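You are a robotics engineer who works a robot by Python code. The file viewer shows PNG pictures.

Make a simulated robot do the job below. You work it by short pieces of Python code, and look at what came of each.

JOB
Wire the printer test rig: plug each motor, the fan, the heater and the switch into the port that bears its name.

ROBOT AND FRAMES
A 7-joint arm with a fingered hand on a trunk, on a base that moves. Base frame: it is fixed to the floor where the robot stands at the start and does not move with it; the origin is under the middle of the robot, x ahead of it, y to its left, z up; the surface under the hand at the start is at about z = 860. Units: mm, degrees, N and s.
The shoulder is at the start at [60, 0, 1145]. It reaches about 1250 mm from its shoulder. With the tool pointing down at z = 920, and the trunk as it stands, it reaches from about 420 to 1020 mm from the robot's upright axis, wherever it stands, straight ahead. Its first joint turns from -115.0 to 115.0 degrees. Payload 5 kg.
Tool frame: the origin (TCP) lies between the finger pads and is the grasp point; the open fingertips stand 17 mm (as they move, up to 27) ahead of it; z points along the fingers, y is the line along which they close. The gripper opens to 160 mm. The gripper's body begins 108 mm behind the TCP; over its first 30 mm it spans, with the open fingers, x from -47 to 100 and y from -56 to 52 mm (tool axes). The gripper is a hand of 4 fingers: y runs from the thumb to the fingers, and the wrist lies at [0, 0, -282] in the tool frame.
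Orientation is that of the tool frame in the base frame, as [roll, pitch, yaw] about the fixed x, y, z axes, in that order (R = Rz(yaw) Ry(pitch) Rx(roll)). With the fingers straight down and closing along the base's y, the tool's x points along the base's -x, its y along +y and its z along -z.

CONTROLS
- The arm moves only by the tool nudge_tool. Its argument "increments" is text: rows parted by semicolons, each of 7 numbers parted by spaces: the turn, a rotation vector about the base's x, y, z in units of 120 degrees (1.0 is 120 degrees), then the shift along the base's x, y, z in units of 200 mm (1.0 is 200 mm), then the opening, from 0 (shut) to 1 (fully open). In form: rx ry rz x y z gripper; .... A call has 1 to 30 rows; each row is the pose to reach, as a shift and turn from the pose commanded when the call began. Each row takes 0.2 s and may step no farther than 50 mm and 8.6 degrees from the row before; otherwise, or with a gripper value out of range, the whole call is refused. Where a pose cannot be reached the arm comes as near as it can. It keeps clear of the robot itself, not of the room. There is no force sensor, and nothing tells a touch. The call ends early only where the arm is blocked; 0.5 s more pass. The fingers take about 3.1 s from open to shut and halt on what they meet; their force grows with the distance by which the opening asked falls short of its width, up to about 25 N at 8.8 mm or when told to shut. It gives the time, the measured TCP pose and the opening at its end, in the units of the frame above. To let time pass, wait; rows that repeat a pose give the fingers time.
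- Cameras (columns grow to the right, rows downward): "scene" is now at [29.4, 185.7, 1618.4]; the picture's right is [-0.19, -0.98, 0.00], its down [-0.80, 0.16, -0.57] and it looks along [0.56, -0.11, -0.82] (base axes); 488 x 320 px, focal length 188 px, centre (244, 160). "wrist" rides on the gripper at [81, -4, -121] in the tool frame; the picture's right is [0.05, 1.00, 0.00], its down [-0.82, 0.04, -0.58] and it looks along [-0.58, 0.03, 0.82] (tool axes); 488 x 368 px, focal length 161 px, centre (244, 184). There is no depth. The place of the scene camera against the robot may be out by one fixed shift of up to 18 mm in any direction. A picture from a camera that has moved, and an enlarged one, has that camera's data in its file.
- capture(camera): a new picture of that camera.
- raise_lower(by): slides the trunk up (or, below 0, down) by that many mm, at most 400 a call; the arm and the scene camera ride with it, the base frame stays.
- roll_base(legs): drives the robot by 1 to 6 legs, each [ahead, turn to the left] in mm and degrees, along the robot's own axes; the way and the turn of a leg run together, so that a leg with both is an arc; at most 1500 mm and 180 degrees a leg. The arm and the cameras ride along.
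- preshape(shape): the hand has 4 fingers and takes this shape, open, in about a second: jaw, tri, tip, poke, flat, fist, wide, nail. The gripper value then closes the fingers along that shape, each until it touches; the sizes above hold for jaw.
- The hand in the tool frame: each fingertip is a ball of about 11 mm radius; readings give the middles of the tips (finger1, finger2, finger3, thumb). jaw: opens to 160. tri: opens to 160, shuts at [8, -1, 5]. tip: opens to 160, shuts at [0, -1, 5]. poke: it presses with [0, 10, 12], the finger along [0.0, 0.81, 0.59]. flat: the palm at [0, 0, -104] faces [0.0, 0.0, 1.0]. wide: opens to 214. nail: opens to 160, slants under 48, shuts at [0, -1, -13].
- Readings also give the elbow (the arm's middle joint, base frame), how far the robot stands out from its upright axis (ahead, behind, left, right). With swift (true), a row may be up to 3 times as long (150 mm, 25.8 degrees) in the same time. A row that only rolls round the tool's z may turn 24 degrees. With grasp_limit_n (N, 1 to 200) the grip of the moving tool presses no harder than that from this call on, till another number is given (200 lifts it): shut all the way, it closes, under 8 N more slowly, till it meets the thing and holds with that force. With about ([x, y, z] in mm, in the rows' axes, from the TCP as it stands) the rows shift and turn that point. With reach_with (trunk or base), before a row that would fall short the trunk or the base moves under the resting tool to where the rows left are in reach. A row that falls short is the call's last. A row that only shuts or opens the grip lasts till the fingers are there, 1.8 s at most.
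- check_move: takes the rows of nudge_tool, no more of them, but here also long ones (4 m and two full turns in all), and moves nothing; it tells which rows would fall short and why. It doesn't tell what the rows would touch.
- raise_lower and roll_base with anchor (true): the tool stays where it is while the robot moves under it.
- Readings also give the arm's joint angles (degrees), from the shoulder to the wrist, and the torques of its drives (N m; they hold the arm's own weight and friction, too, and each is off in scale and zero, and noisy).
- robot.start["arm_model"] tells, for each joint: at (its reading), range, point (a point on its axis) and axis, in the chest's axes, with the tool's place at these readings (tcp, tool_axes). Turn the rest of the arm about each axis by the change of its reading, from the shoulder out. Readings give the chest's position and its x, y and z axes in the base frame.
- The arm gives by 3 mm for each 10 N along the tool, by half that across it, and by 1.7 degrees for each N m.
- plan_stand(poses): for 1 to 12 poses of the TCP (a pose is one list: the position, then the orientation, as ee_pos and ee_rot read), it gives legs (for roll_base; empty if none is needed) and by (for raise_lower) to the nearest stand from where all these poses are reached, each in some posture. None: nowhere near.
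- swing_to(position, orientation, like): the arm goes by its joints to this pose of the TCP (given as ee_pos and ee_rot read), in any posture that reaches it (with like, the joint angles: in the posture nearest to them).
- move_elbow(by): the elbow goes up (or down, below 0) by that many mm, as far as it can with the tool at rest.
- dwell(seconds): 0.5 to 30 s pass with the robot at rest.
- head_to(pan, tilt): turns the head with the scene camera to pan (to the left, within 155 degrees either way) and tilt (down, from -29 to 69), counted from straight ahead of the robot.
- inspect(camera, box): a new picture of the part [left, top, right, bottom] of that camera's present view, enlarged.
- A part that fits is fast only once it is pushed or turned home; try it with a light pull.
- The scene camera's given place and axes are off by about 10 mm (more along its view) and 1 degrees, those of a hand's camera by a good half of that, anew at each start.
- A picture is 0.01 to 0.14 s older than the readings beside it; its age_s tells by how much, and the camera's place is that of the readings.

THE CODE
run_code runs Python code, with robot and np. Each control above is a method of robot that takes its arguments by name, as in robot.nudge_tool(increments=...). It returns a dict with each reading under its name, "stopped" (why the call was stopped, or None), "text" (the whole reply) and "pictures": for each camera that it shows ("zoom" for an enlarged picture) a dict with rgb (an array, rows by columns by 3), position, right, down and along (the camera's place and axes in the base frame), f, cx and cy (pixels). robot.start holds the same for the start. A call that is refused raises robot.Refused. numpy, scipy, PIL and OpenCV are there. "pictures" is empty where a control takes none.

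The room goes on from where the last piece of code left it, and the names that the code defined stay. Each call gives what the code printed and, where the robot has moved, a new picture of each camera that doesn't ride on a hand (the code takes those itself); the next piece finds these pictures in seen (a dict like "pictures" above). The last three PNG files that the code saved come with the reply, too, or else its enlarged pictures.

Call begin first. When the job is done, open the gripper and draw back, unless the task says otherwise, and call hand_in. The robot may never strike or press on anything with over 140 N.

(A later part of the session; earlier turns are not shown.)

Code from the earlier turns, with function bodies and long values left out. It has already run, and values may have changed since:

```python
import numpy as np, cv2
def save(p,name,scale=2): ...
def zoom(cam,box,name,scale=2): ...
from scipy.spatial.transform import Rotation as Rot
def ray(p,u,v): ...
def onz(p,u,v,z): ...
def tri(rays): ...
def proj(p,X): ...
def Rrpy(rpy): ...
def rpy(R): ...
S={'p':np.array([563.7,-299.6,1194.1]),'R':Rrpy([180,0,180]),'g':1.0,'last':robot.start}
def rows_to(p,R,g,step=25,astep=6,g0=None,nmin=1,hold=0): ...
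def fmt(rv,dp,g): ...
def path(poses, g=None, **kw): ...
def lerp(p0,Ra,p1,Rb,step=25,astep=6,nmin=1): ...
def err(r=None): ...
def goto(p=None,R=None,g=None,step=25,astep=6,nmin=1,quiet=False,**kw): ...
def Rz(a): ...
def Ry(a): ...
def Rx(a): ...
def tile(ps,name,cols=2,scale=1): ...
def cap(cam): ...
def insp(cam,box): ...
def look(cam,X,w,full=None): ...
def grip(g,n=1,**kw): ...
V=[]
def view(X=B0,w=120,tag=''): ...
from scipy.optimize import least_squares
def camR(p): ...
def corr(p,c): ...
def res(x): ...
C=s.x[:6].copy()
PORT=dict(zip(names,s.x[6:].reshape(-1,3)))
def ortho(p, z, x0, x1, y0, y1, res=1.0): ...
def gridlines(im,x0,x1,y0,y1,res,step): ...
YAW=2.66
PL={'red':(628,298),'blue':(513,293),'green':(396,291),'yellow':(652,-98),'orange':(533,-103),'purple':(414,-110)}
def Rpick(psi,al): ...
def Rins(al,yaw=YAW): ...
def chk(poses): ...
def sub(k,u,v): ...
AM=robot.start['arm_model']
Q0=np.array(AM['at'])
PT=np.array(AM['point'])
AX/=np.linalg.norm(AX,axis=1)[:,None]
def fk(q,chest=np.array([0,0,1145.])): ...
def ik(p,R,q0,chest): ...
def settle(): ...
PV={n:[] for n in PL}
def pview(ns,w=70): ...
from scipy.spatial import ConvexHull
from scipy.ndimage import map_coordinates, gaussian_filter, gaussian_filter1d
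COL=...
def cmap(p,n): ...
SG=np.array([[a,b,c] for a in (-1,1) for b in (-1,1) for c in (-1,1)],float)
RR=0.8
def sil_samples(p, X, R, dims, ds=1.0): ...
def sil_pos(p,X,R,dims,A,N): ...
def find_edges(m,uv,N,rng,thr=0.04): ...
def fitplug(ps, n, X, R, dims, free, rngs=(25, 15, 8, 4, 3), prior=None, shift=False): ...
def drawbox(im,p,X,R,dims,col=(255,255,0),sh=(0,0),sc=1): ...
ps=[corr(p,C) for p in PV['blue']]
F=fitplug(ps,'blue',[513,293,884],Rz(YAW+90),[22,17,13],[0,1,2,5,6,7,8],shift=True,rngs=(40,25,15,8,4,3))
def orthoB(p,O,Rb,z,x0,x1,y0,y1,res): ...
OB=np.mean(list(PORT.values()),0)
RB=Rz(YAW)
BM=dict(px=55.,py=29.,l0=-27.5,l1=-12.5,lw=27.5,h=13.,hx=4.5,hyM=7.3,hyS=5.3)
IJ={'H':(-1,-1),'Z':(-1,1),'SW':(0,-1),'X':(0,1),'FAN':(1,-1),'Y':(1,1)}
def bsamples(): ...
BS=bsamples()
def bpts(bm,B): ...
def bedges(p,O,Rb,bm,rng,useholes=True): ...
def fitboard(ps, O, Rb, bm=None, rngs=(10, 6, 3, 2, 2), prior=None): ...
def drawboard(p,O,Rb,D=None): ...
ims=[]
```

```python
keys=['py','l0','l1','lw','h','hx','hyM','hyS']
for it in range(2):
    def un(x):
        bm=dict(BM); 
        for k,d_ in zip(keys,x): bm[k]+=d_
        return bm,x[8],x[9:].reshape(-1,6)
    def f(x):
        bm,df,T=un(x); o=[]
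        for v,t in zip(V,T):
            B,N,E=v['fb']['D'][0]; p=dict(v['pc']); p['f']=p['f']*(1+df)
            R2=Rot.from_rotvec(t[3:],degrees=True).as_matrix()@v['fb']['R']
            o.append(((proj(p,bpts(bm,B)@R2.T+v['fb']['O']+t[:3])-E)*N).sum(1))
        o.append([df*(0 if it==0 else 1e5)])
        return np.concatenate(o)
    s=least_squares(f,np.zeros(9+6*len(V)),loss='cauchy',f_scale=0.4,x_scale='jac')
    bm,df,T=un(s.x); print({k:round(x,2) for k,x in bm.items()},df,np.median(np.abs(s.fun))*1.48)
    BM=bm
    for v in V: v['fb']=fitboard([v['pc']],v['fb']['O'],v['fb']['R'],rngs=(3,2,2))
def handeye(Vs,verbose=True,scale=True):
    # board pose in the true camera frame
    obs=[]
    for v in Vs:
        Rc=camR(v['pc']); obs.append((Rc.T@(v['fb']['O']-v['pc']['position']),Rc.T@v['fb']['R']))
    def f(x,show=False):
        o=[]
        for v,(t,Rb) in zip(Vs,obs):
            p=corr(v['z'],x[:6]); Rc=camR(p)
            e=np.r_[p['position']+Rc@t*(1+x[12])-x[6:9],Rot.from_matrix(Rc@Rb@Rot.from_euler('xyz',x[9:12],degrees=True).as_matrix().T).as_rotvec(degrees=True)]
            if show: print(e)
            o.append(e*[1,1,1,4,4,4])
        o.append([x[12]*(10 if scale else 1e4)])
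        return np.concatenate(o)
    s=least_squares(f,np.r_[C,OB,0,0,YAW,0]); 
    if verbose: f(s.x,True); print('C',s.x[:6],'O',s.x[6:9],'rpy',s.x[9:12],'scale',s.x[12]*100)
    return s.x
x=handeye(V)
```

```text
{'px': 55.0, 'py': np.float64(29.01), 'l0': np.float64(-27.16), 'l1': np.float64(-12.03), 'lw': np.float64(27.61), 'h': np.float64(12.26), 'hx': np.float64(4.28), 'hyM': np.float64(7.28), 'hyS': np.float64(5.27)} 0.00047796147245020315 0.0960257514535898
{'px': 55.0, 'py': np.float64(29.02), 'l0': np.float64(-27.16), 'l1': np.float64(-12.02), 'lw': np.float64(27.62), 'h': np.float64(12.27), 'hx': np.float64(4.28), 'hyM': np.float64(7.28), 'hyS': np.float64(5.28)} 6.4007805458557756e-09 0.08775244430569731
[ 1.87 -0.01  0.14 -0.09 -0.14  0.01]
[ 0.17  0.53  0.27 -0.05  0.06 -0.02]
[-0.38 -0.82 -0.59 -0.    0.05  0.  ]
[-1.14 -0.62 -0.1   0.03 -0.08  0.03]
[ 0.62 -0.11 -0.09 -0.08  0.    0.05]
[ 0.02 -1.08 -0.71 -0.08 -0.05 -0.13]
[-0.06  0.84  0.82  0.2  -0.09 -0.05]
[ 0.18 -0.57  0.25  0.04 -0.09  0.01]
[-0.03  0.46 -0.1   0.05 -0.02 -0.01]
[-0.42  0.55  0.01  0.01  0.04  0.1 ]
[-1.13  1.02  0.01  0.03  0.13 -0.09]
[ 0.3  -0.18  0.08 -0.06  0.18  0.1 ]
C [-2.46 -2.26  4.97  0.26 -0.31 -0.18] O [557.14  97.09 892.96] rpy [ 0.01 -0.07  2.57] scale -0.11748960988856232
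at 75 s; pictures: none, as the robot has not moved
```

```python
C=x[:6].copy(); OB=x[6:9].copy(); YAW=x[11]; RB=Rz(YAW)
PORT={n:OB+RB@[i*55,j*29.0,0] for n,(i,j) in IJ.items()}; print(PORT)
FP={}
for n in ['blue','green','red']:
    ps=[corr(p,C) for p in PV[n]]
    F=fitplug(ps,n,[*PL[n],881],Rz(YAW+90),[22,17,12],[0,1,2,5]+([6,7,8] if n=='blue' else []),shift=True,rngs=(40,25,15,8,4,3)); FP[n]=F
    print(n,F['X'],rpy(F['R']),F['dims'],F['sh'].ravel(),F['rms'],F['n'])
# plate height from device-label corner seen in views 0,1,3 of blue
def labcorner(p,guess):
    return guess
p0,p1=corr(PV['blue'][0],C),corr(PV['blue'][1],C)
print(tri([ray(p0,248.3,26.3),ray(corr(PV['blue'][3],C),440,604-368)]))
ims=[]
for n in ['green','red']:
    for p,s_ in zip(PV[n],FP[n]['sh']):
        p=corr(p,C);im=p['rgb'].copy(); drawbox(im,p,FP[n]['X'],FP[n]['R'],FP[n]['dims'],sh=s_); ims.append(im)
tile(ims,'a.png',cols=3)
save(PV['blue'][4],'b.png',2.5)
```

```text
{'H': array([503.5 ,  65.65, 892.96]), 'Z': array([500.89, 123.59, 892.96]), 'SW': array([558.44,  68.12, 892.96]), 'X': array([555.84, 126.06, 892.96]), 'FAN': array([613.39,  70.59, 892.96]), 'Y': array([610.78, 128.53, 892.96])}
blue [512.22 290.74 883.11] [ 0.    0.   92.64] [21.5  16.77 11.72] [  0.59   1.61  -1.2   -5.24   2.1   -8.55   8.26 -12.73  -1.39 -15.94] 0.24655805542661663 544
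green [395.27 296.44 873.02] [ 0.    0.   92.56] [22. 17. 12.] [-9.43 47.1   0.95 52.29] 0.39574800001356336 161
red [632.2  298.35 878.12] [ 0.    0.   92.72] [22. 17. 12.] [-16.43   9.24 -11.48 -12.46   5.3   -5.98  -2.41  -1.42] 0.16333521479760754 274
(array([510.5 , 323.38, 892.55]), [np.float64(3.7562579048054023), np.float64(3.756257904805361)])
at 75 s; pictures: a.png, b.png
```

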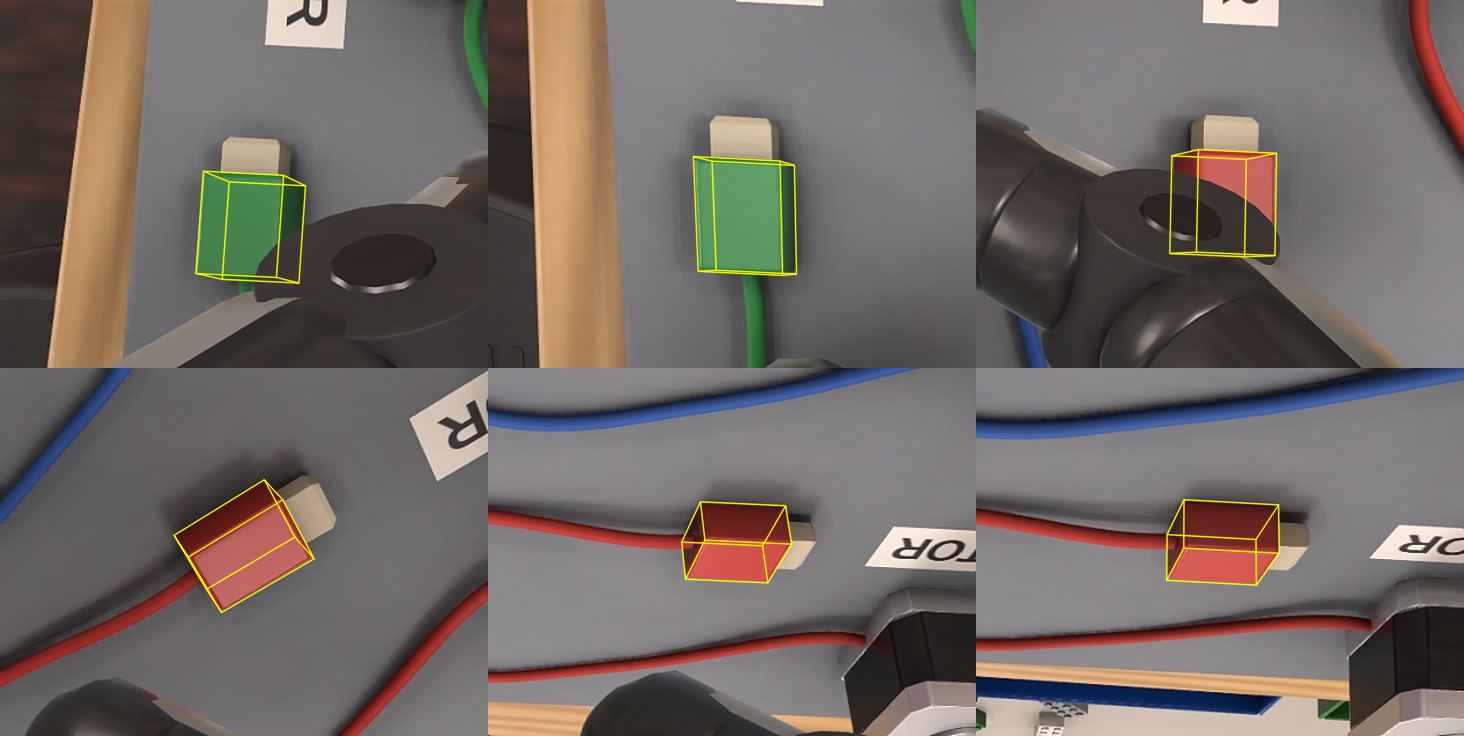

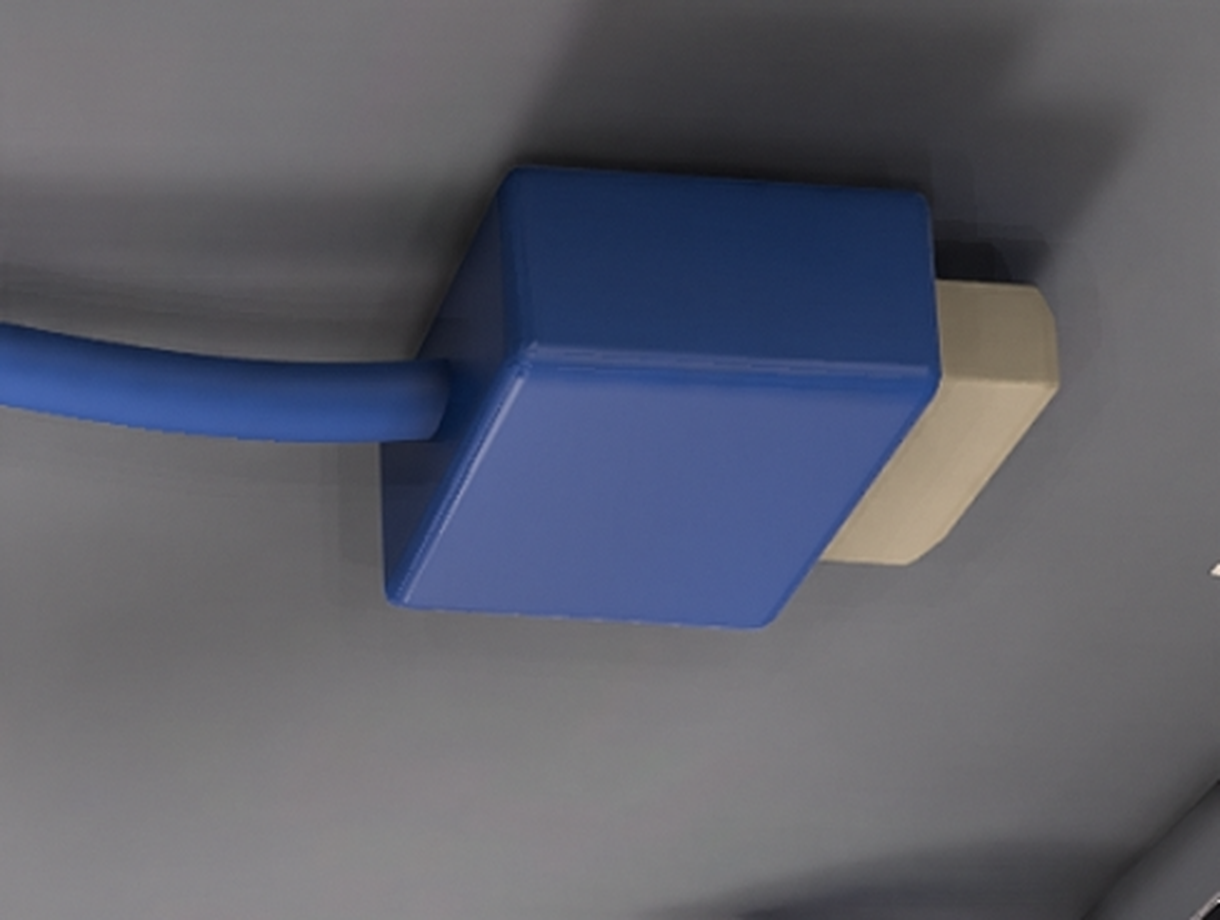

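```python
def recam(p,O1,R1,O2,R2):
    # move camera so that a board seen at (O1,R1) lies at (O2,R2)
    D=R2@R1.T; q=dict(p); q['position']=O2+D@(p['position']-O1)
    for k in ('right','down','along'): q[k]=D@p[k]
    return q
for v in V:
    v['pc']=corr(v['z'],C); v['fb']=fitboard([v['pc']],OB,RB,rngs=(8,4,3,2,2))
ps=[recam(corr(p,C),v['fb']['O'],v['fb']['R'],OB,RB) for p,v in zip(PV['blue'],V[7:])]
F=fitplug(ps,'blue',[513,291,881],Rz(YAW+90),[22,17,12],[0,1,2,5,6,7,8],rngs=(40,25,15,8,6))
print(F['X'],rpy(F['R']),F['dims'],F['rms'],F['n'])
ps0=[corr(p,C) for p in PV['blue']]
F0=fitplug(ps0,'blue',[513,291,881],Rz(YAW+90),[22,17,12],[0,1,2,5,6,7,8],rngs=(40,25,15,15))
print(F0['X'],rpy(F0['R']),F0['dims'],F0['rms'],F0['n'])
for p in ps:
    G=fitplug([p],'blue',F['X'],F['R'],[22,17,12],[0,1,2,3,4,5],rngs=(15,8,4,3)); print(G['X'],rpy(G['R']),G['rms'])
# plate height by matching the Y MOTOR device label between full views
for z_ in np.arange(871,881,1.):
    A=[cv2.GaussianBlur(ortho(recam(corr(v['full'],C),v['fb']['O'],v['fb']['R'],OB,RB),z_,495,530,320,350,0.5).astype(np.float32).mean(2),(0,0),2) for v in (V[7],V[9],V[10],V[11])]
    A=[(a-a.mean())/a.std() for a in A]; print(z_,round(float(np.var(A,axis=0).mean()),4))
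```

```text
[512.29 291.34 880.59] [ 0.    0.   92.61] [21.73 16.94 11.43] 0.42184876082391715 536
[511.94 291.46 880.82] [ 0.    0.   92.78] [21.66 16.98 11.25] 3.514340732915651 536
[512.32 290.96 880.69] [-1.13  4.02 92.43] 0.15054575995180206
[512.77 291.37 878.41] [-0.37 -0.11 92.58] 0.16443589381539525
[512.54 291.81 877.12] [ 1.25 -0.34 92.59] 0.11053620005565039
[514.52 293.37 877.  ] [-0.19  0.27 92.45] 0.11467914254957927
[514.66 292.6  878.21] [ 0.36  0.13 92.44] 0.2953640313078494
871.0 0.2897
872.0 0.194
873.0 0.1
874.0 0.0312
875.0 0.0135
876.0 0.0585
877.0 0.1473
878.0 0.2505
879.0 0.3429
880.0 0.4137
at 75 s; pictures: none, as the robot has not moved
```

```python
DIM=np.array([21.7,16.95,11.5]); ZP=874.8
goto([513,280,980],Rpick(YAW-90,35))
grip(0.15,2); r=settle(); print(r['fingertips'],r['joint angles'])
f=corr(cap('wrist'),C)
Rt=Rrpy(r['ee_rot']);pt=np.array(r['ee_pos'])
z=corr(look('wrist',pt+Rt@[0,0,3],130,f),C)
im=z['rgb'].copy()
for t,rad in zip(np.array(r['fingertips'])[[1,3]],(11,11)):
    X=pt+Rt@t; u,v=proj(z,X); d_=np.linalg.norm(X-z['position'])
    cv2.circle(im,(int(u*16),int(v*16)),int(16*z['f']*rad/d_),(255,255,0),1,cv2.LINE_AA,4)
g=(255*(z['rgb']/255.)**0.6).astype(np.uint8)
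save({'rgb':im},'a.png'); save({'rgb':g},'b.png')
save(look('scene',pt,60),'c.png')
```

```text
pos [512.2, 281.0, 979.7] rot [179.8, -34.9, 92.8] gap 49.4 err [-0.8  1.  -0.3] [-0.09 -0.17  0.11] q [18.5, 76.7, 33.6, 118.7, -15.9, -6.2, 5.2]
gap 22.6 [[30.0, 124.0, -14.3], [-0.4, 22.6, 5.8], [-30.9, 123.7, -15.1], [0.0, -23.8, 3.2]]
[[30.0, 124.0, -14.3], [-0.4, 22.9, 6.2], [-30.9, 123.7, -15.1], [-0.6, -25.7, 4.3]] [18.6, 76.8, 33.6, 118.7, -15.9, -6.2, 5.1]
at 81 s; pictures: scene, a.png, b.png, c.png
```

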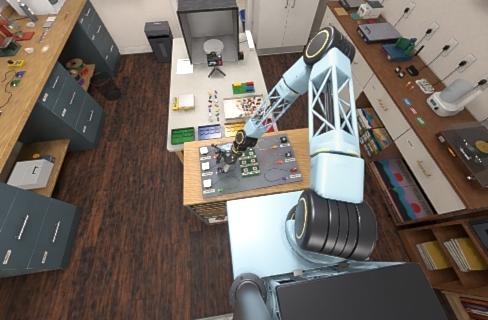

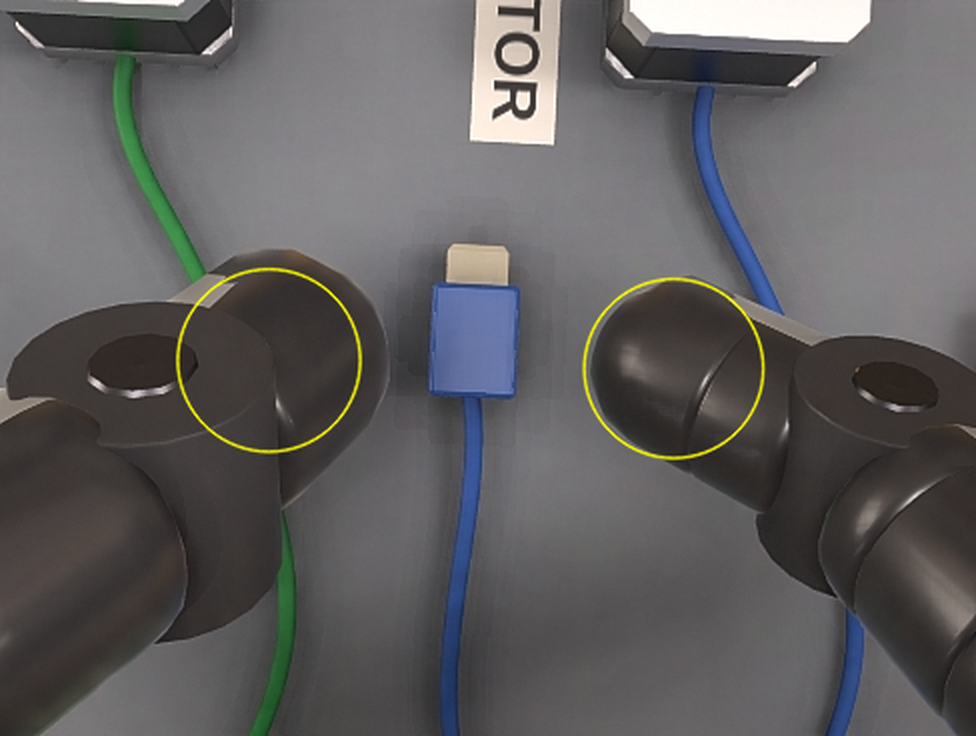

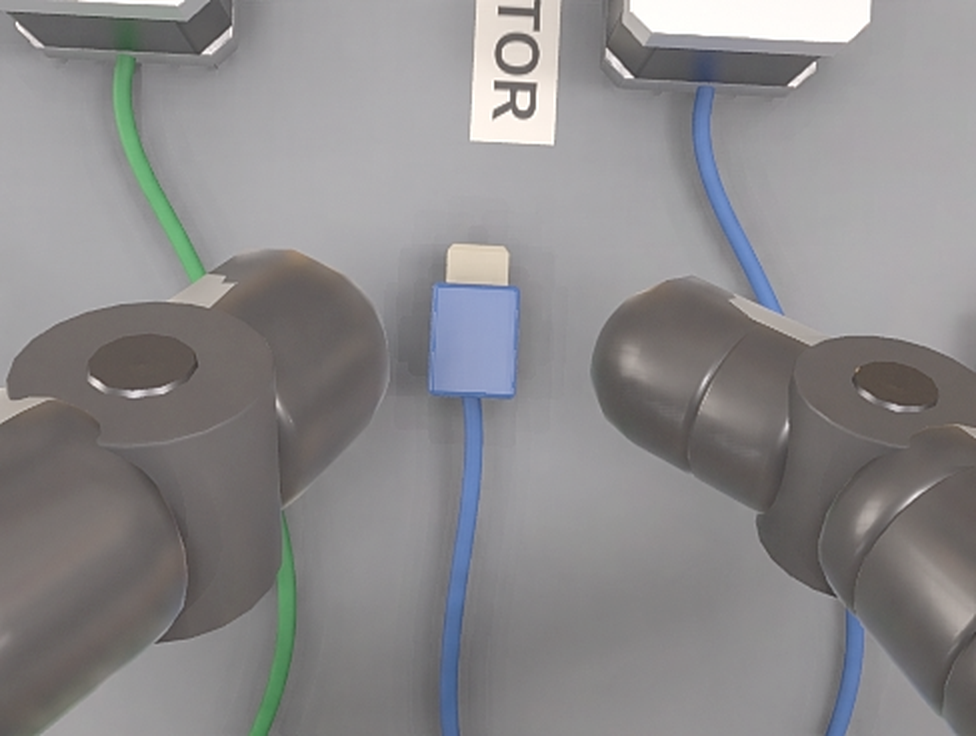

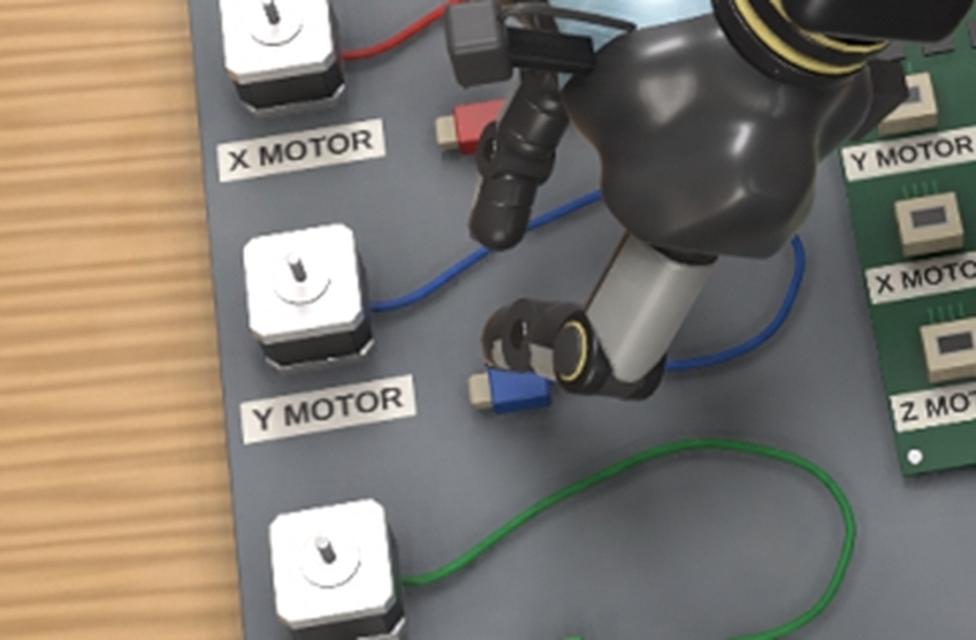

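```python
grip(0.25,2)
goto([560,200,1030],Rpick(YAW-45,15))
goto([600,50,1030],Rpick(YAW+20,15))
goto([640,-60,1000],Rpick(YAW+90,30))
goto([652,-92,940],Rpick(YAW+90,35))
def wz(X,w=82):
    f=cap('wrist'); return corr(look('wrist',X,w,corr(f,C)),C),corr(f,C)
def lying(n,guess,yaw,w=82,free=[0,1,5]):
    settle()
    z,f=wz(guess,w)
    F=fitplug([z],n,guess,Rz(yaw),DIM,free,rngs=(40,25,15,8,4,3))
    im=z['rgb'].copy(); drawbox(im,z,F['X'],F['R'],F['dims'])
    print(n,F['X'],rpy(F['R']),F['dims'],'rms',round(F['rms'],2),F['n'])
    return F,z,f,im
F,z,f,im=lying('yellow',[652,-98,ZP+5.75],YAW-90,free=[0,1,5,6,7])
tile([im,f],'a.png',cols=2,scale=1.6)
```

```text
gap 39.1 [[30.0, 124.0, -14.3], [0.4, 32.0, 6.7], [-30.9, 123.7, -15.1], [0.1, -33.0, 4.1]]
pos [558.8, 201.1, 1028.2] rot [-179.9, -14.9, 137.6] gap 39.2 err [-1.2  1.1 -1.8] [-0.14 -0.01  0.05] q [6.0, 62.2, 25.4, 111.4, -30.7, 21.6, -9.4]
pos [599.2, 51.8, 1029.2] rot [-180.0, -15.2, -157.5] gap 39.2 err [-0.8  1.8 -0.8] [-0.08  0.18 -0.07] q [17.3, 65.5, 31.1, 105.7, -54.1, 43.1, -62.1]
pos [637.3, -60.8, 996.5] rot [-180.0, -30.2, -87.4] gap 39.2 err [-2.7 -0.8 -3.5] [-0.2  -0.01  0.03] q [9.7, 68.0, 20.7, 107.2, -87.4, 49.2, -100.0]
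pos [650.8, -93.5, 937.1] rot [179.7, -34.8, -87.4] gap 39.2 err [-1.2 -1.5 -2.9] [ 0.19  0.25 -0.15] q [7.8, 75.5, 16.8, 99.7, -89.6, 50.9, -99.5]
yellow [643.98 -95.32 880.55] [  0.     0.   -87.32] [21.91 16.91 11.5 ] rms 0.3 82
at 92 s; pictures: scene, a.png
```

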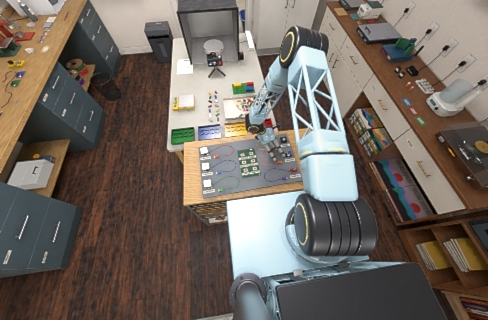

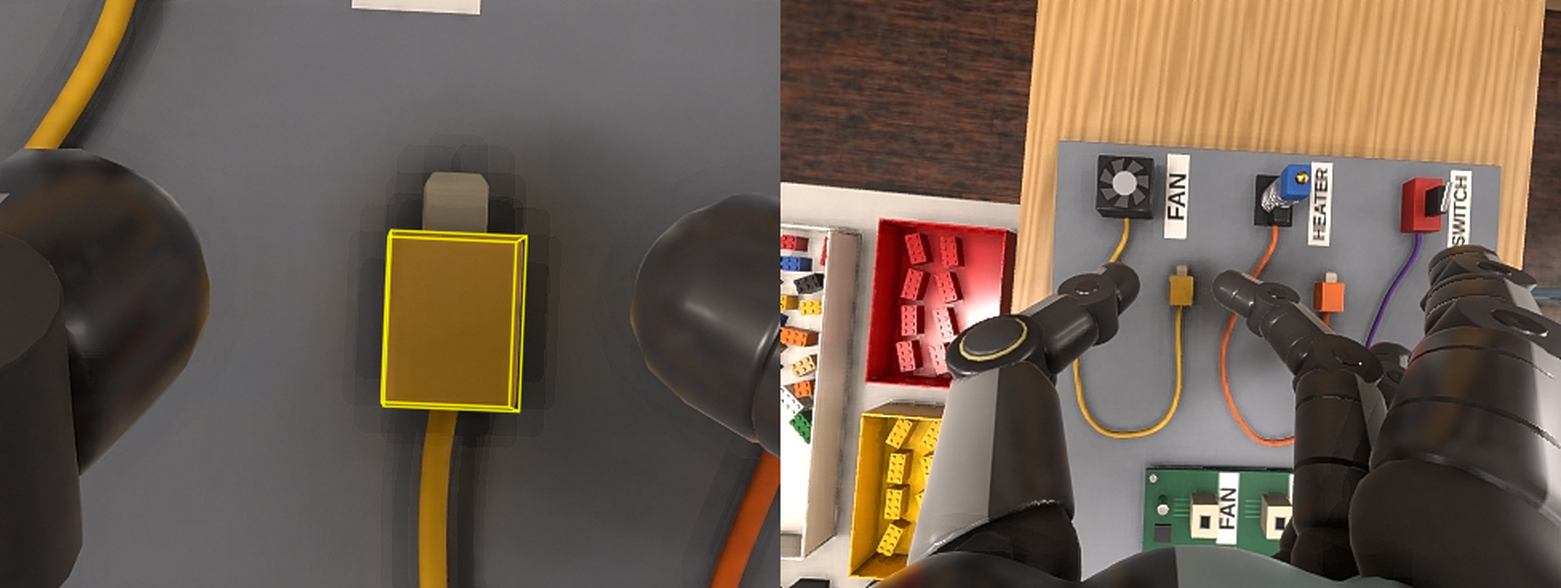

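```python
S['dp']=np.zeros(3); S['dr']=np.zeros(3)
def meas():
    r=S['last']; return np.array(r['ee_pos']),Rrpy(r['ee_rot'])
def mv(p,R,step=10,astep=4,**kw):
    return goto(np.array(p,float)-S['dp'],Rot.from_rotvec(-S['dr'],degrees=True).as_matrix()@R,step=step,astep=astep,quiet=True,**kw)
def servo(p,R,it=3,tol=0.5,step=10,gain=0.8):
    p=np.array(p,float)
    for k in range(it):
        mv(p,R,step=step); settle(); pm,Rm=meas()
        e=pm-p; er=Rot.from_matrix(Rm@R.T).as_rotvec(degrees=True)
        if np.abs(e).max()<tol and np.abs(er).max()<0.3: break
        if k<it-1: S['dp']+=gain*e; S['dr']+=0.5*er
    print('servo',k,'e',e,er,'dp',S['dp'])
AL=35
def pickpose(F,roll=0.7,back=2.5,al=None):
    al=al or AL
    t,w,n=F['R'].T; psi=rpy(F['R'])[2]-180
    R=Rpick(psi,al)
    R=Rot.from_rotvec(np.cross(R[:,1],[0,0,1])*roll,degrees=True).as_matrix()@R
    p=F['X']-t*back-R@[0,0.3,4.75]
    p[2]=ZP+12.8-(R@[0,-21,3.7])[2]
    return p,R
p,R=pickpose(F); print(p,rpy(R),[ (p+R@np.array(t))[2]-r_-ZP for t,r_ in [((0,19,5.8),10.2),((0,-21,3.7),12.8),((-30,124,-14.3),10.2)]])
servo(p+R[:,1]*4+[0,0,16],R)
F,z,f,im=lying('yellow',F['X'],YAW-90)
p,R=pickpose(F)
servo(p+R[:,1]*4+[0,0,3],R,step=4)
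F2,z,f,im=lying('yellow',F['X'],YAW-90,free=[0,1,2,5])
print(S['last']['joint torques'],S['last']['fingertips'])
tile([im,f],'a.png',cols=2,scale=1.6)
```

```text
[644.08 -90.09 890.89] [179.15 -35.   -86.83] [np.float64(1.3685891209528336), np.float64(0.0), np.float64(1.9090926091935216)]
servo 2 e [ 1.42  0.57 -0.24] [-0.21  0.11 -0.25] dp [-1.42  0.12 -0.94]
yellow [644.13 -96.14 880.55] [  0.     0.   -87.09] [21.7  16.95 11.5 ] rms 0.41 96
servo 2 e [-0.02  0.51  0.36] [ 0.03 -0.54 -0.12] dp [-0.09 -0.91  0.76]
yellow [644.22 -95.64 883.07] [  0.     0.   -86.99] [21.7  16.95 11.5 ] rms 0.55 105
[0.03, -39.6, 9.73, -4.0, 0.18, -0.73, -0.33] [[30.0, 124.0, -14.3], [0.4, 32.0, 6.7], [-30.9, 123.7, -15.1], [-0.4, -32.5, 3.5]]
at 100 s; pictures: scene, a.png
```

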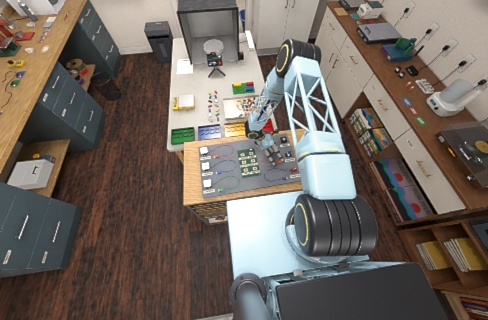

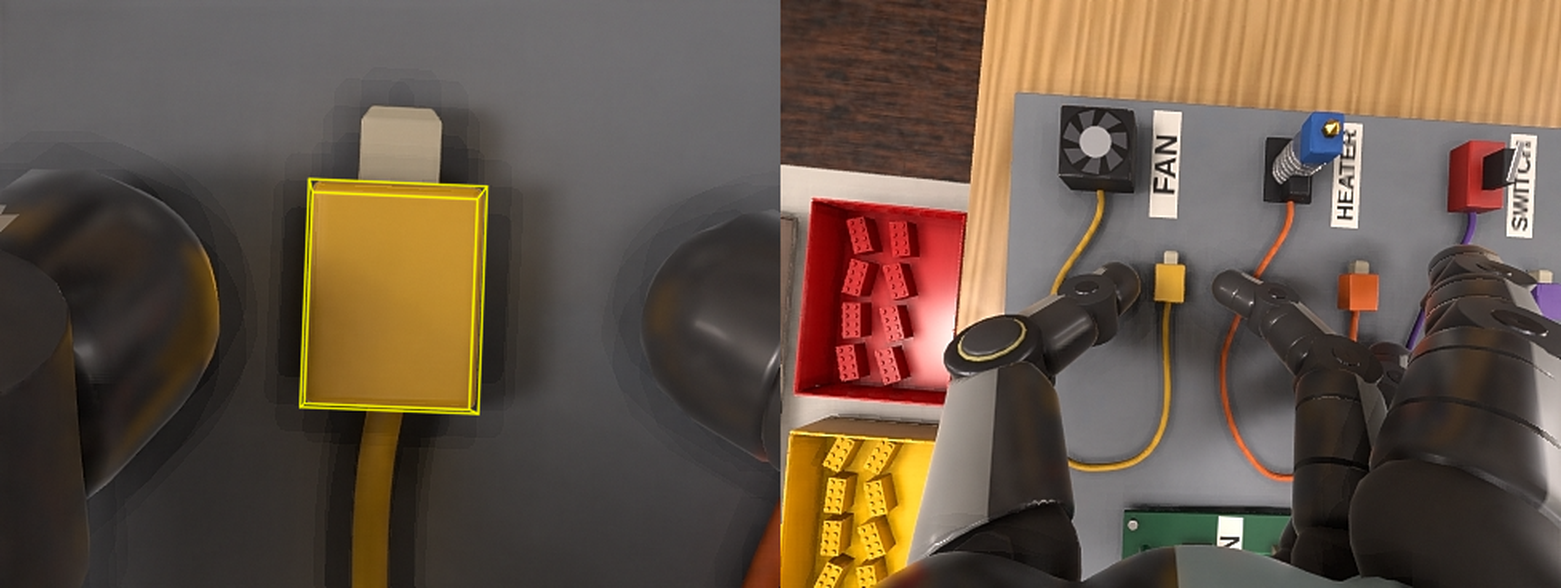

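```python
def cmap(p,n):
    im=p['rgb'].astype(float); c=np.array(COL[n],float); d=c/c.sum()-1/3; d/=d@d
    lin=(im-im.mean(2,keepdims=True))@d
    return np.stack([lin/(im.sum(2)+40),lin])
def find_edges(m,uv,N,rng,thr=0.04):
    ts=np.arange(-rng-4,rng+4.01,0.5)
    P=uv[:,None,:]+N[:,None,:]*ts[None,:,None]-0.5
    pr=map_coordinates(m[0],[P[...,1],P[...,0]],order=1,mode='nearest')
    pl=map_coordinates(m[1],[P[...,1],P[...,0]],order=1,mode='nearest')
    g=-gaussian_filter1d(pr,2.0,axis=1,order=1)*2
    gl=-gaussian_filter1d(pl,2.0,axis=1,order=1)*2
    i=g[:,8:-8].argmax(1)+8; ii=np.arange(len(uv)); gy=g[ii,i]
    inside=pr[ii,i-7]; outside=pr[ii,i+7]
    j=i+np.stack([gl[ii,i+k] for k in range(-3,4)],1).argmax(1)-3
    y0,y1,y2=gl[ii,j-1],gl[ii,j],gl[ii,j+1]; dd=np.clip(0.5*(y0-y2)/(y0-2*y1+y2-1e-9),-1,1)
    t=ts[j]+dd*0.5
    ok=(gy>thr)&(inside>0.3)&(outside<0.5*inside)&(uv[:,0]>3)&(uv[:,1]>3)&(uv[:,0]<m.shape[2]-3)&(uv[:,1]<m.shape[1]-3)
    return uv+N*t[:,None],ok
G=fitplug([z],'yellow',F['X'],F['R'],DIM,[0,1,5,6,7],rngs=(15,8,4,3)); print(G['X'],rpy(G['R']),G['dims'],G['rms'])
ps=[recam(corr(p_,C),v['fb']['O'],v['fb']['R'],OB,RB) for p_,v in zip(PV['blue'],V[7:])]
Gb=fitplug(ps,'blue',[512.3,291.3,880.6],Rz(YAW+90),DIM,[0,1,2,5,6,7,8],rngs=(8,6,6)); print(Gb['X'],Gb['dims'],Gb['rms'])
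p,R=pickpose(G)
mv(p+[0,0,2],R,step=2); mv(p+[0,0,-0.3],R,step=1); r=settle(); print(meas()[0]-p,r['joint torques'],r['fingertips'])
z0,f0=wz(F['X'])
r=grip(0.0,2,grasp_limit_n=12); r=settle(); print(meas()[0]-p,r['finger_gap'],r['joint torques'],r['fingertips'])
z1,f1=wz(F['X'])
tile([z0,z1],'a.png',cols=2,scale=1.6)
```

```text
[644.14 -95.86 880.55] [  0.     0.   -87.25] [21.74 16.77 11.5 ] 0.21916175339920163
[512.32 291.34 880.58] [21.72 16.87 11.53] 0.37595546730446094
[-1.93  0.22  2.21] [-0.32, -38.99, 10.53, -6.04, -0.71, -1.86, -0.41] [[30.0, 124.0, -14.3], [0.4, 32.0, 6.7], [-30.9, 123.7, -15.1], [-0.2, -32.0, 3.7]]
gap 10.0 [[30.6, 116.2, -7.7], [-0.1, 8.4, 5.8], [-29.8, 118.3, -9.0], [-0.2, -25.4, 5.4]]
[1.57 1.12 5.01] 10.0 [2.35, -31.47, 8.09, -1.47, 1.32, -1.6, -0.12] [[30.2, 98.2, 3.5], [-0.1, 8.4, 5.8], [-30.3, 112.8, -6.0], [-0.2, -25.4, 5.4]]
at 106 s; pictures: scene, a.png
```

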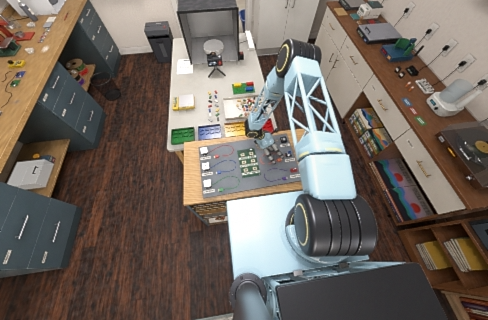

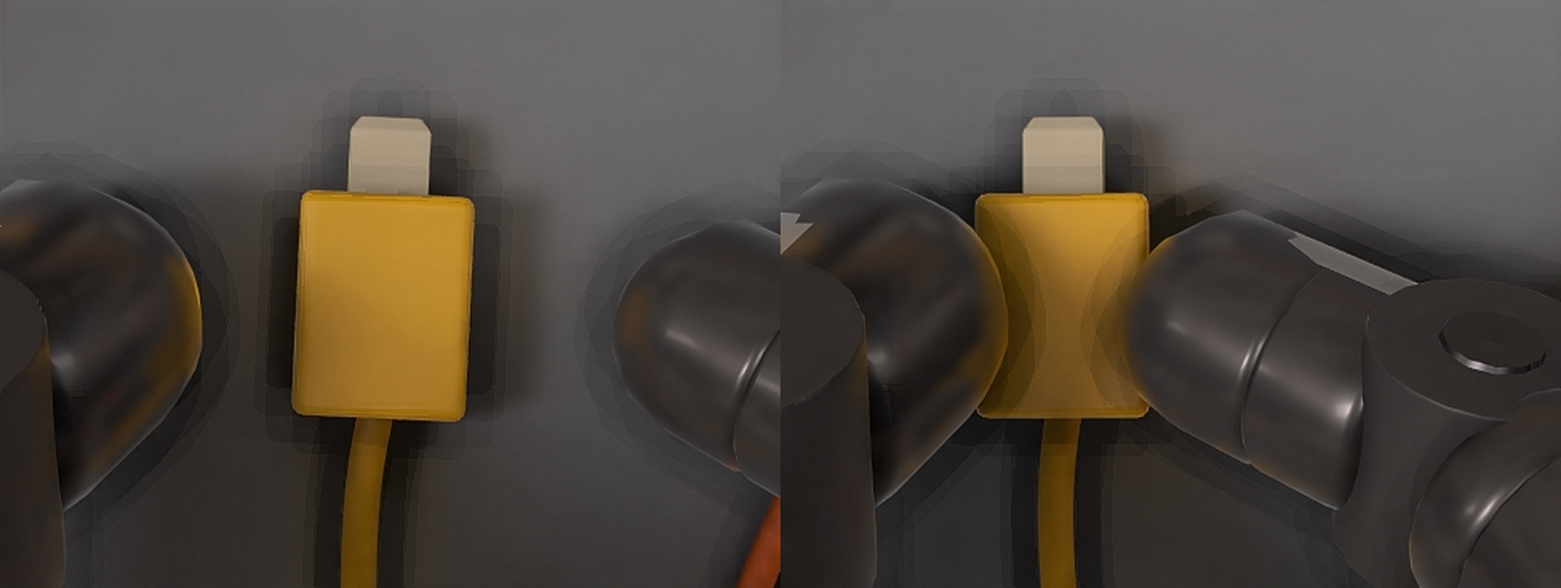

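```python
r=settle(); print(r['fingertips'],meas()[0]-p)
r=grip(0.25,2); r=settle(); print(meas()[0]-p,r['fingertips'],r['joint torques'])
mv(p+[0,0,40],R,step=5); r=settle(); print(meas()[0]-p,r['fingertips'],r['joint torques'])
F,z,f,im=lying('yellow',F['X'],YAW-90)
for g in [0.12,0.09,0.06,0.03,0.0]:
    grip(g,2,grasp_limit_n=200); r=robot.dwell(seconds=1.5); print(g,r['finger_gap'],r['fingertips'])
grip(0.25,2)
tile([im,f],'a.png',cols=2,scale=1.6)
```

```text
[[30.5, 94.5, 4.4], [-0.1, 8.4, 5.8], [-30.9, 112.6, -6.3], [-0.2, -25.4, 5.4]] [1.47 1.12 5.11]
gap 40.3 [[29.8, 125.0, -15.7], [0.3, 30.6, 6.3], [-30.5, 125.0, -14.5], [0.3, -30.4, 3.2]]
[-3.43  0.12  3.61] [[29.8, 125.0, -15.7], [0.3, 30.6, 6.3], [-30.5, 125.0, -14.5], [0.8, -30.9, 3.2]] [0.1, -39.32, 9.4, -7.07, -1.26, -1.98, -0.34]
[-1.13  0.62 36.41] [[29.8, 125.0, -15.7], [0.3, 30.6, 6.3], [-30.5, 125.0, -14.5], [0.7, -32.6, 4.0]] [1.64, -45.08, 7.64, -5.57, 0.02, 1.61, -0.08]
yellow [651.84 -93.47 880.55] [  0.     0.   -83.84] [21.7  16.95 11.5 ] rms 0.28 87
gap 18.3 [[30.3, 114.7, -7.8], [-0.5, 19.3, 6.3], [-30.3, 124.5, -14.7], [0.0, -20.9, 4.0]]
0.12 18.1 [[29.8, 122.4, -12.2], [-0.3, 19.6, 5.6], [-30.3, 124.5, -14.7], [0.0, -20.9, 4.0]]
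gap 14.2 [[30.6, 117.8, -9.1], [0.2, 17.6, 6.4], [-30.0, 125.1, -14.6], [0.6, -20.2, 3.5]]
0.09 14.6 [[28.9, 125.4, -14.5], [-0.3, 18.7, 6.1], [-30.0, 125.1, -14.6], [0.6, -20.2, 3.5]]
gap 9.9 [[28.9, 125.4, -14.5], [0.1, 14.9, 5.6], [-30.0, 125.1, -14.6], [-0.3, -17.1, 4.4]]
0.06 10.0 [[28.9, 125.4, -14.5], [0.1, 14.9, 5.6], [-30.0, 125.1, -14.6], [-0.3, -17.1, 4.4]]
gap 3.8 [[28.9, 125.4, -14.5], [0.0, 12.1, 6.1], [-30.0, 125.1, -14.6], [0.0, -14.0, 4.2]]
0.03 3.8 [[28.9, 125.4, -14.5], [0.0, 12.1, 6.1], [-30.0, 125.1, -14.6], [0.0, -14.0, 4.2]]
gap 0.0 [[30.3, 119.0, -9.1], [0.6, 7.6, 5.7], [-29.9, 118.1, -10.3], [0.6, -8.7, 3.1]]
0.0 0.0 [[29.8, 94.8, 4.4], [0.6, 7.6, 5.7], [-30.5, 95.2, 4.1], [0.6, -8.7, 3.1]]
gap 38.5 [[29.4, 122.9, -13.2], [0.1, 28.9, 5.6], [-30.4, 123.7, -15.0], [-0.1, -32.1, 4.6]]
at 127 s; pictures: scene, a.png
```

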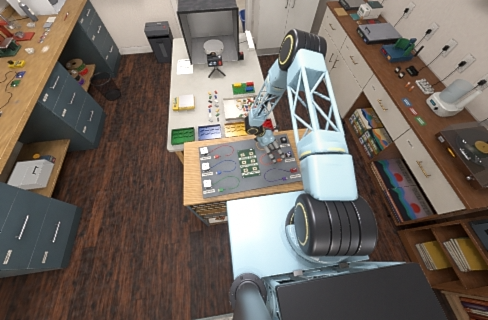

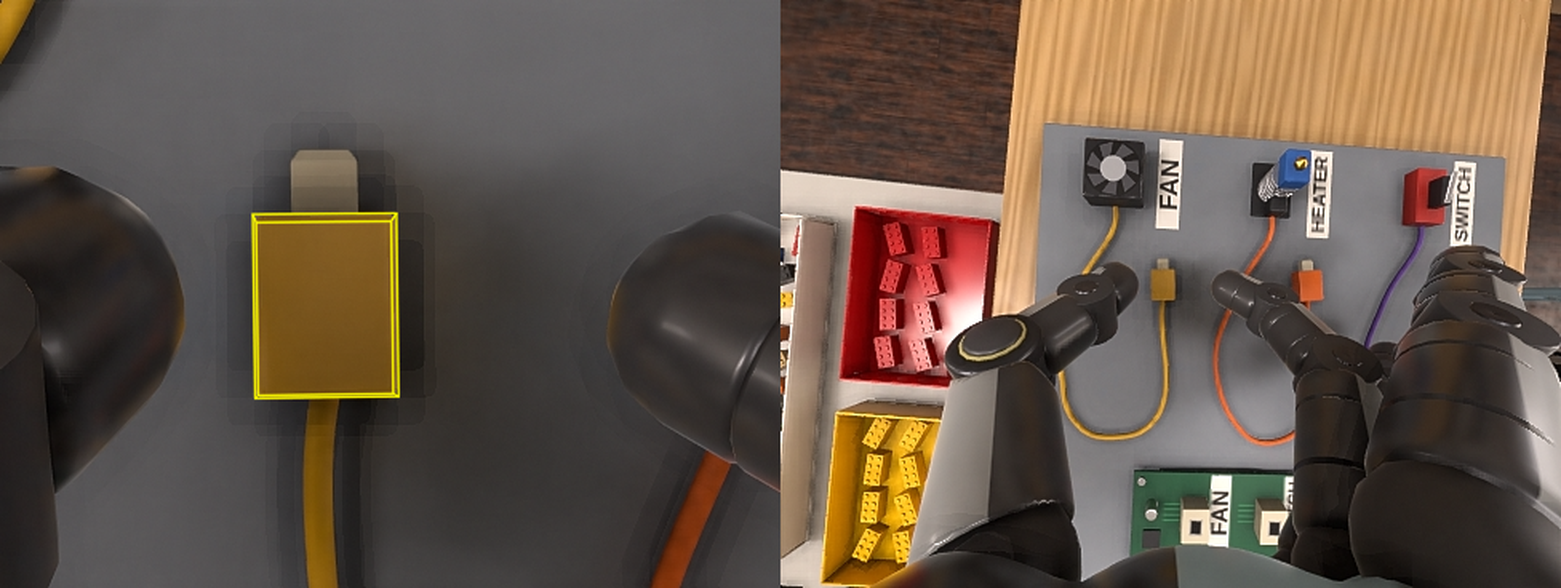

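```python
pb=p+[0,0,40]
def rep(tag,pp,RR_):
    pm,Rm=meas(); print(tag,'e',pm-pp,'er',Rot.from_matrix(Rm@RR_.T).as_rotvec(degrees=True),'tq',S['last']['joint torques'])
for d_ in [(0,0,0),(0,0,-5),(0,0,-10),(0,0,-11),(0,0,-12),(0,0,-13),(0,0,-12),(0,0,-11),(0,0,-10),(2,0,-10),(4,0,-10),(2,0,-10),(0,0,-10),(0,2,-10),(0,4,-10),(0,2,-10),(0,0,-10)]:
    mv(pb+d_,R,step=5); rep(str(d_),pb+d_,R)
r=robot.dwell(seconds=3);S['last']=r; rep('dwell',pb+d_,R)
print(r['joint angles'],r['chest position'])
```

```text
(0, 0, 0) e [ 0.17 -0.38 -4.09] er [0.18 0.21 0.12] tq [1.77, -45.63, 7.81, -5.32, 0.01, 1.59, -0.08]
(0, 0, -5) e [-1.23  1.32 -1.29] er [0.18 0.29 0.07] tq [1.6, -45.72, 7.48, -5.4, 0.06, 1.66, -0.09]
(0, 0, -10) e [-1.23  0.32 -2.89] er [0.18 0.29 0.07] tq [1.4, -46.61, 7.37, -5.42, -0.07, 1.64, -0.05]
(0, 0, -11) e [-2.73  1.02 -2.99] er [0.18 0.21 0.12] tq [1.5, -45.77, 7.31, -5.39, -0.06, 1.64, -0.06]
(0, 0, -12) e [-2.63  0.92 -1.99] er [0.18 0.21 0.12] tq [1.9, -46.11, 7.52, -5.41, 0.01, 1.58, -0.11]
(0, 0, -13) e [-2.13  0.92 -1.29] er [0.18 0.21 0.12] tq [1.31, -45.71, 7.4, -5.43, -0.05, 1.6, -0.04]
(0, 0, -12) e [-2.93  1.12 -1.59] er [0.18 0.21 0.12] tq [2.11, -45.54, 7.72, -5.08, 0.01, 1.5, -0.11]
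(0, 0, -11) e [-2.33 -0.28 -1.29] er [0.18 0.21 0.12] tq [1.78, -46.17, 7.79, -5.07, 0.11, 1.67, -0.1]
(0, 0, -10) e [-1.93  0.32 -1.89] er [0.18 0.21 0.12] tq [1.67, -46.28, 7.8, -5.1, 0.09, 1.66, -0.1]
(2, 0, -10) e [-1.43  0.52 -1.39] er [0.18 0.29 0.17] tq [1.87, -45.27, 7.91, -5.43, 0.09, 1.67, -0.12]
(4, 0, -10) e [-1.93  0.52 -1.39] er [0.18 0.29 0.17] tq [2.24, -45.21, 7.68, -5.39, 0.07, 1.68, -0.1]
(2, 0, -10) e [-0.73  1.42 -1.49] er [0.18 0.21 0.12] tq [1.41, -46.18, 7.37, -5.23, -0.08, 1.52, -0.05]
(0, 0, -10) e [-1.23  1.72 -1.39] er [0.18 0.21 0.12] tq [1.46, -45.39, 7.57, -5.14, -0.04, 1.62, -0.06]
(0, 2, -10) e [-0.93  1.02 -2.69] er [0.18 0.21 0.12] tq [1.42, -45.23, 7.87, -5.56, 0.11, 1.69, -0.09]
(0, 4, -10) e [-1.33  0.32 -2.79] er [0.18 0.29 0.17] tq [1.58, -45.84, 7.29, -5.53, -0.02, 1.68, -0.05]
(0, 2, -10) e [-1.53 -0.88 -2.59] er [0.18 0.21 0.12] tq [1.23, -44.84, 7.84, -5.47, 0.06, 1.5, -0.12]
(0, 0, -10) e [-1.33  0.12 -3.69] er [0.18 0.21 0.12] tq [1.76, -45.94, 7.64, -5.16, -0.06, 1.52, -0.05]
dwell e [-1.33  0.22 -3.59] er [0.18 0.21 0.12] tq [1.82, -45.77, 7.69, -5.28, 0.0, 1.57, -0.07]
[7.6, 77.3, 16.8, 99.1, -90.4, 50.8, -99.0] [-0.2, 0.3, 1518.9]
at 138 s; pictures: scene
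```

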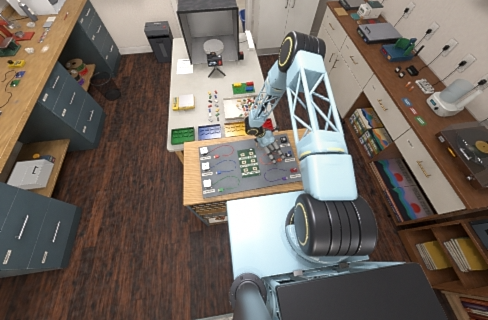

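```python
def jac(q):
    R=np.eye(3);t=np.zeros(3);A=[];P=[]
    for i in range(7):
        P.append(R@PT[i]+t);A.append(R@AX[i])
        Ri=Rot.from_rotvec(AX[i]*(q[i]-Q0[i]),degrees=True).as_matrix()
        t=R@(PT[i]-Ri@PT[i])+t; R=R@Ri
    tcp=R@np.array(AM['tcp'])+t
    return np.array([np.r_[np.cross(a,(tcp-p_)/1000),a] for a,p_ in zip(A,P)])  # 7x6
SIG=np.array([0.3,0.45,0.22,0.16,0.07,0.07,0.03])
def wrench(q,tq,tq0):
    J=jac(np.array(q)); d=-(np.array(tq)-np.array(tq0))
    return np.linalg.lstsq(J/SIG[:,None],d/SIG,rcond=None)[0]
def force(q,tq,tq0,off=np.zeros(3)):
    J=jac(np.array(q)); d=-(np.array(tq)-np.array(tq0))
    A=J[:,:3]+np.cross(J[:,3:],off/1000)
    return np.linalg.lstsq(A/SIG[:,None],d/SIG,rcond=None)[0]
tq0=[1.65,-45.7,7.6,-5.3,0.01,1.6,-0.08]; q=[7.6,80,16.8,96,-90.4,50.8,-99]
for tq in ([0.03,-39.6,9.73,-4.0,0.18,-0.73,-0.33],[-0.32,-38.99,10.53,-6.04,-0.71,-1.86,-0.41],[2.35,-31.47,8.09,-1.47,1.32,-1.6,-0.12],[0.1,-39.32,9.4,-7.07,-1.26,-1.98,-0.34]):
    w=wrench(q,tq,tq0); print(w,'F tool',R.T@w[:3],'M tool',R.T@w[3:])
```

```text
[-0.1  -2.51  9.54 -0.26 -0.26 -0.12] F tool [ 7.52  0.33 -6.38] M tool [0.13 0.27 0.25]
[-4.1  -2.57 14.53 -0.45 -0.24 -0.24] F tool [ 10.25   4.4  -10.5 ] M tool [0.04 0.45 0.33]
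[ 2.53 -0.35 19.97 -0.15 -0.51  0.3 ] F tool [ 11.85  -2.27 -16.11] M tool [0.58 0.17 0.04]
[-5.25 -0.79 16.46 -0.56  0.19 -0.45] F tool [  9.84   5.48 -13.13] M tool [-0.44  0.54  0.25]
at 138 s; pictures: none, as the robot has not moved
```

```python
S['dp']=np.array([-1.6,-0.3,-1.4]); S['dr']=np.array([0.1,0.1,0.])
mv(p+[0,0,110],R,step=20)
grip(0.11,2)
def rolled(psi,al,roll):
    R=Rpick(psi,al); return Rot.from_rotvec(np.cross(R[:,1],[0,0,1])*roll,degrees=True).as_matrix()@R
def tq(): return np.array(S['last']['joint torques'])
def touch(xy,R,z_hi,z_lo,dz=1.0,fmax=5):
    mv([*xy,z_hi+25],R,step=20); mv([*xy,z_hi],R,step=8); settle(); t0=tq(); out=[]
    for z_ in np.arange(z_hi-dz,z_lo,-dz):
        mv([*xy,z_],R); Fz=force(S['last']['joint angles'],tq(),t0); out.append((z_,meas()[0][2],Fz[2]))
        if Fz[2]>fmax: break
    out=np.array(out); ft=np.array(S['last']['fingertips']); w=wrench(S['last']['joint angles'],tq(),t0)
    mv([*xy,z_hi+15],R,step=8)
    return out,ft,w
mv([420,90,1000],Rpick(YAW+90,35),step=25)
for al,roll in [(35,8),(35,-8)]:
    Rt=rolled(YAW+90,al,roll)
    zt=ZP+12.8-(Rt@[0,-21,3.7])[2]; zf=ZP+10.2-(Rt@[0,19,5.8])[2]; z0_=max(zt,zf)
    out,ft,w=touch((420,90),Rt,z0_+8,z0_-3)
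    print(al,roll,'model thumb',zt,'finger',zf,ft[[1,3]].ravel(),w); print((out-[z0_,z0_,0]).T)
```

```text
gap 15.9 [[29.8, 114.7, -7.4], [0.2, 19.7, 6.2], [-30.1, 123.5, -13.2], [0.3, -20.6, 3.8]]
35 8 model thumb 893.5240015379052 finger 887.0605557366006 [ -0.1  19.    5.9  -0.2 -20.4   3.7] [ 0.12 -3.62 11.19  0.34 -0.11 -0.1 ]
[[ 7.    6.    5.    4.    3.    2.  ]
 [ 8.58  6.68  5.58  4.18  4.08  2.68]
 [ 0.38  0.18  0.05  3.4   5.   10.19]]
35 -8 model thumb 887.6787312975824 finger 892.3491335730831 [ -0.4  17.9   5.8  -0.5 -21.9   3.7] [-2.07  1.07  5.21 -0.2  -0.33  0.2 ]
[[7.   6.   5.   4.   3.   2.   1.  ]
 [8.35 6.45 4.25 3.55 2.85 2.85 2.45]
 [0.11 0.28 0.15 0.52 2.61 2.96 6.37]]
at 158 s; pictures: scene
```

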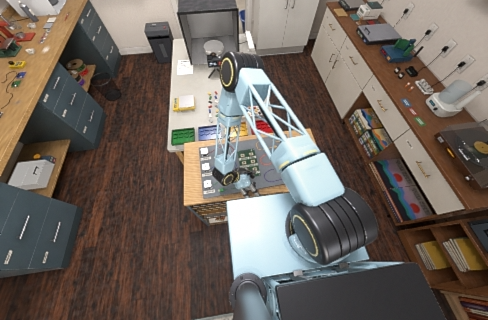

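```python
for al,roll in [(0,8),(0,-8),(18,8),(18,-8)]:
    Rt=rolled(YAW+90,al,roll)
    zt=ZP+12.8-(Rt@[0,-21,3.7])[2]; zf=ZP+10.2-(Rt@[0,19,5.8])[2]; z0_=max(zt,zf)
    out,ft,w=touch((420,90),Rt,z0_+8,z0_-3,fmax=4)
    print(al,roll,'model thumb',zt,'finger',zf,ft[[1,3]].ravel(),w); print((out-[z0_,z0_,0]).T)
```

```text
0 8 model thumb 894.1866269745051 finger 888.0992658804598 [  0.   18.8   6.1  -0.5 -21.9   3.7] [-0.36 -1.03  6.32  0.24 -1.38 -0.12]
[[ 7.    6.    5.    4.    3.    2.  ]
 [ 6.21  4.91  5.01  3.31  1.51  1.01]
 [ 1.53  0.75 -0.8   1.7  -0.67  7.09]]
0 -8 model thumb 888.3413567341823 finger 893.3878437169424 [  0.3  18.3   6.   -0.5 -21.9   3.7] [-1.89 -0.37  7.39 -0.15 -0.13 -0.03]
[[ 7.    6.    5.    4.    3.    2.    1.    0.   -1.  ]
 [ 7.01  5.11  5.81  3.11  3.21  2.31  2.31  1.91  2.51]
 [ 0.76  0.54  0.48  0.15  0.15 -0.26  2.71  3.85  7.88]]
18 8 model thumb 894.0072984488874 finger 887.8181562997618 [ -0.6  20.6   6.6   0.1 -20.6   3.6] [ 1.67 -1.02  5.76  0.23 -0.24 -0.07]
[[7.   6.   5.   4.   3.  ]
 [6.39 5.89 5.99 4.29 4.19]
 [1.01 0.59 0.06 2.46 5.24]]
18 -8 model thumb 888.1620282085646 finger 893.1067341362442 [ -1.2  19.2   6.6  -0.5 -22.3   3.6] [-0.71 -1.56  5.3   0.51  0.06  0.08]
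[[ 7.    6.    5.    4.    3.    2.  ]
 [ 7.59  4.79  4.29  4.39  2.89  3.19]
 [-0.44  0.48 -1.12  0.07  1.79  4.24]]
at 189 s; pictures: scene
```

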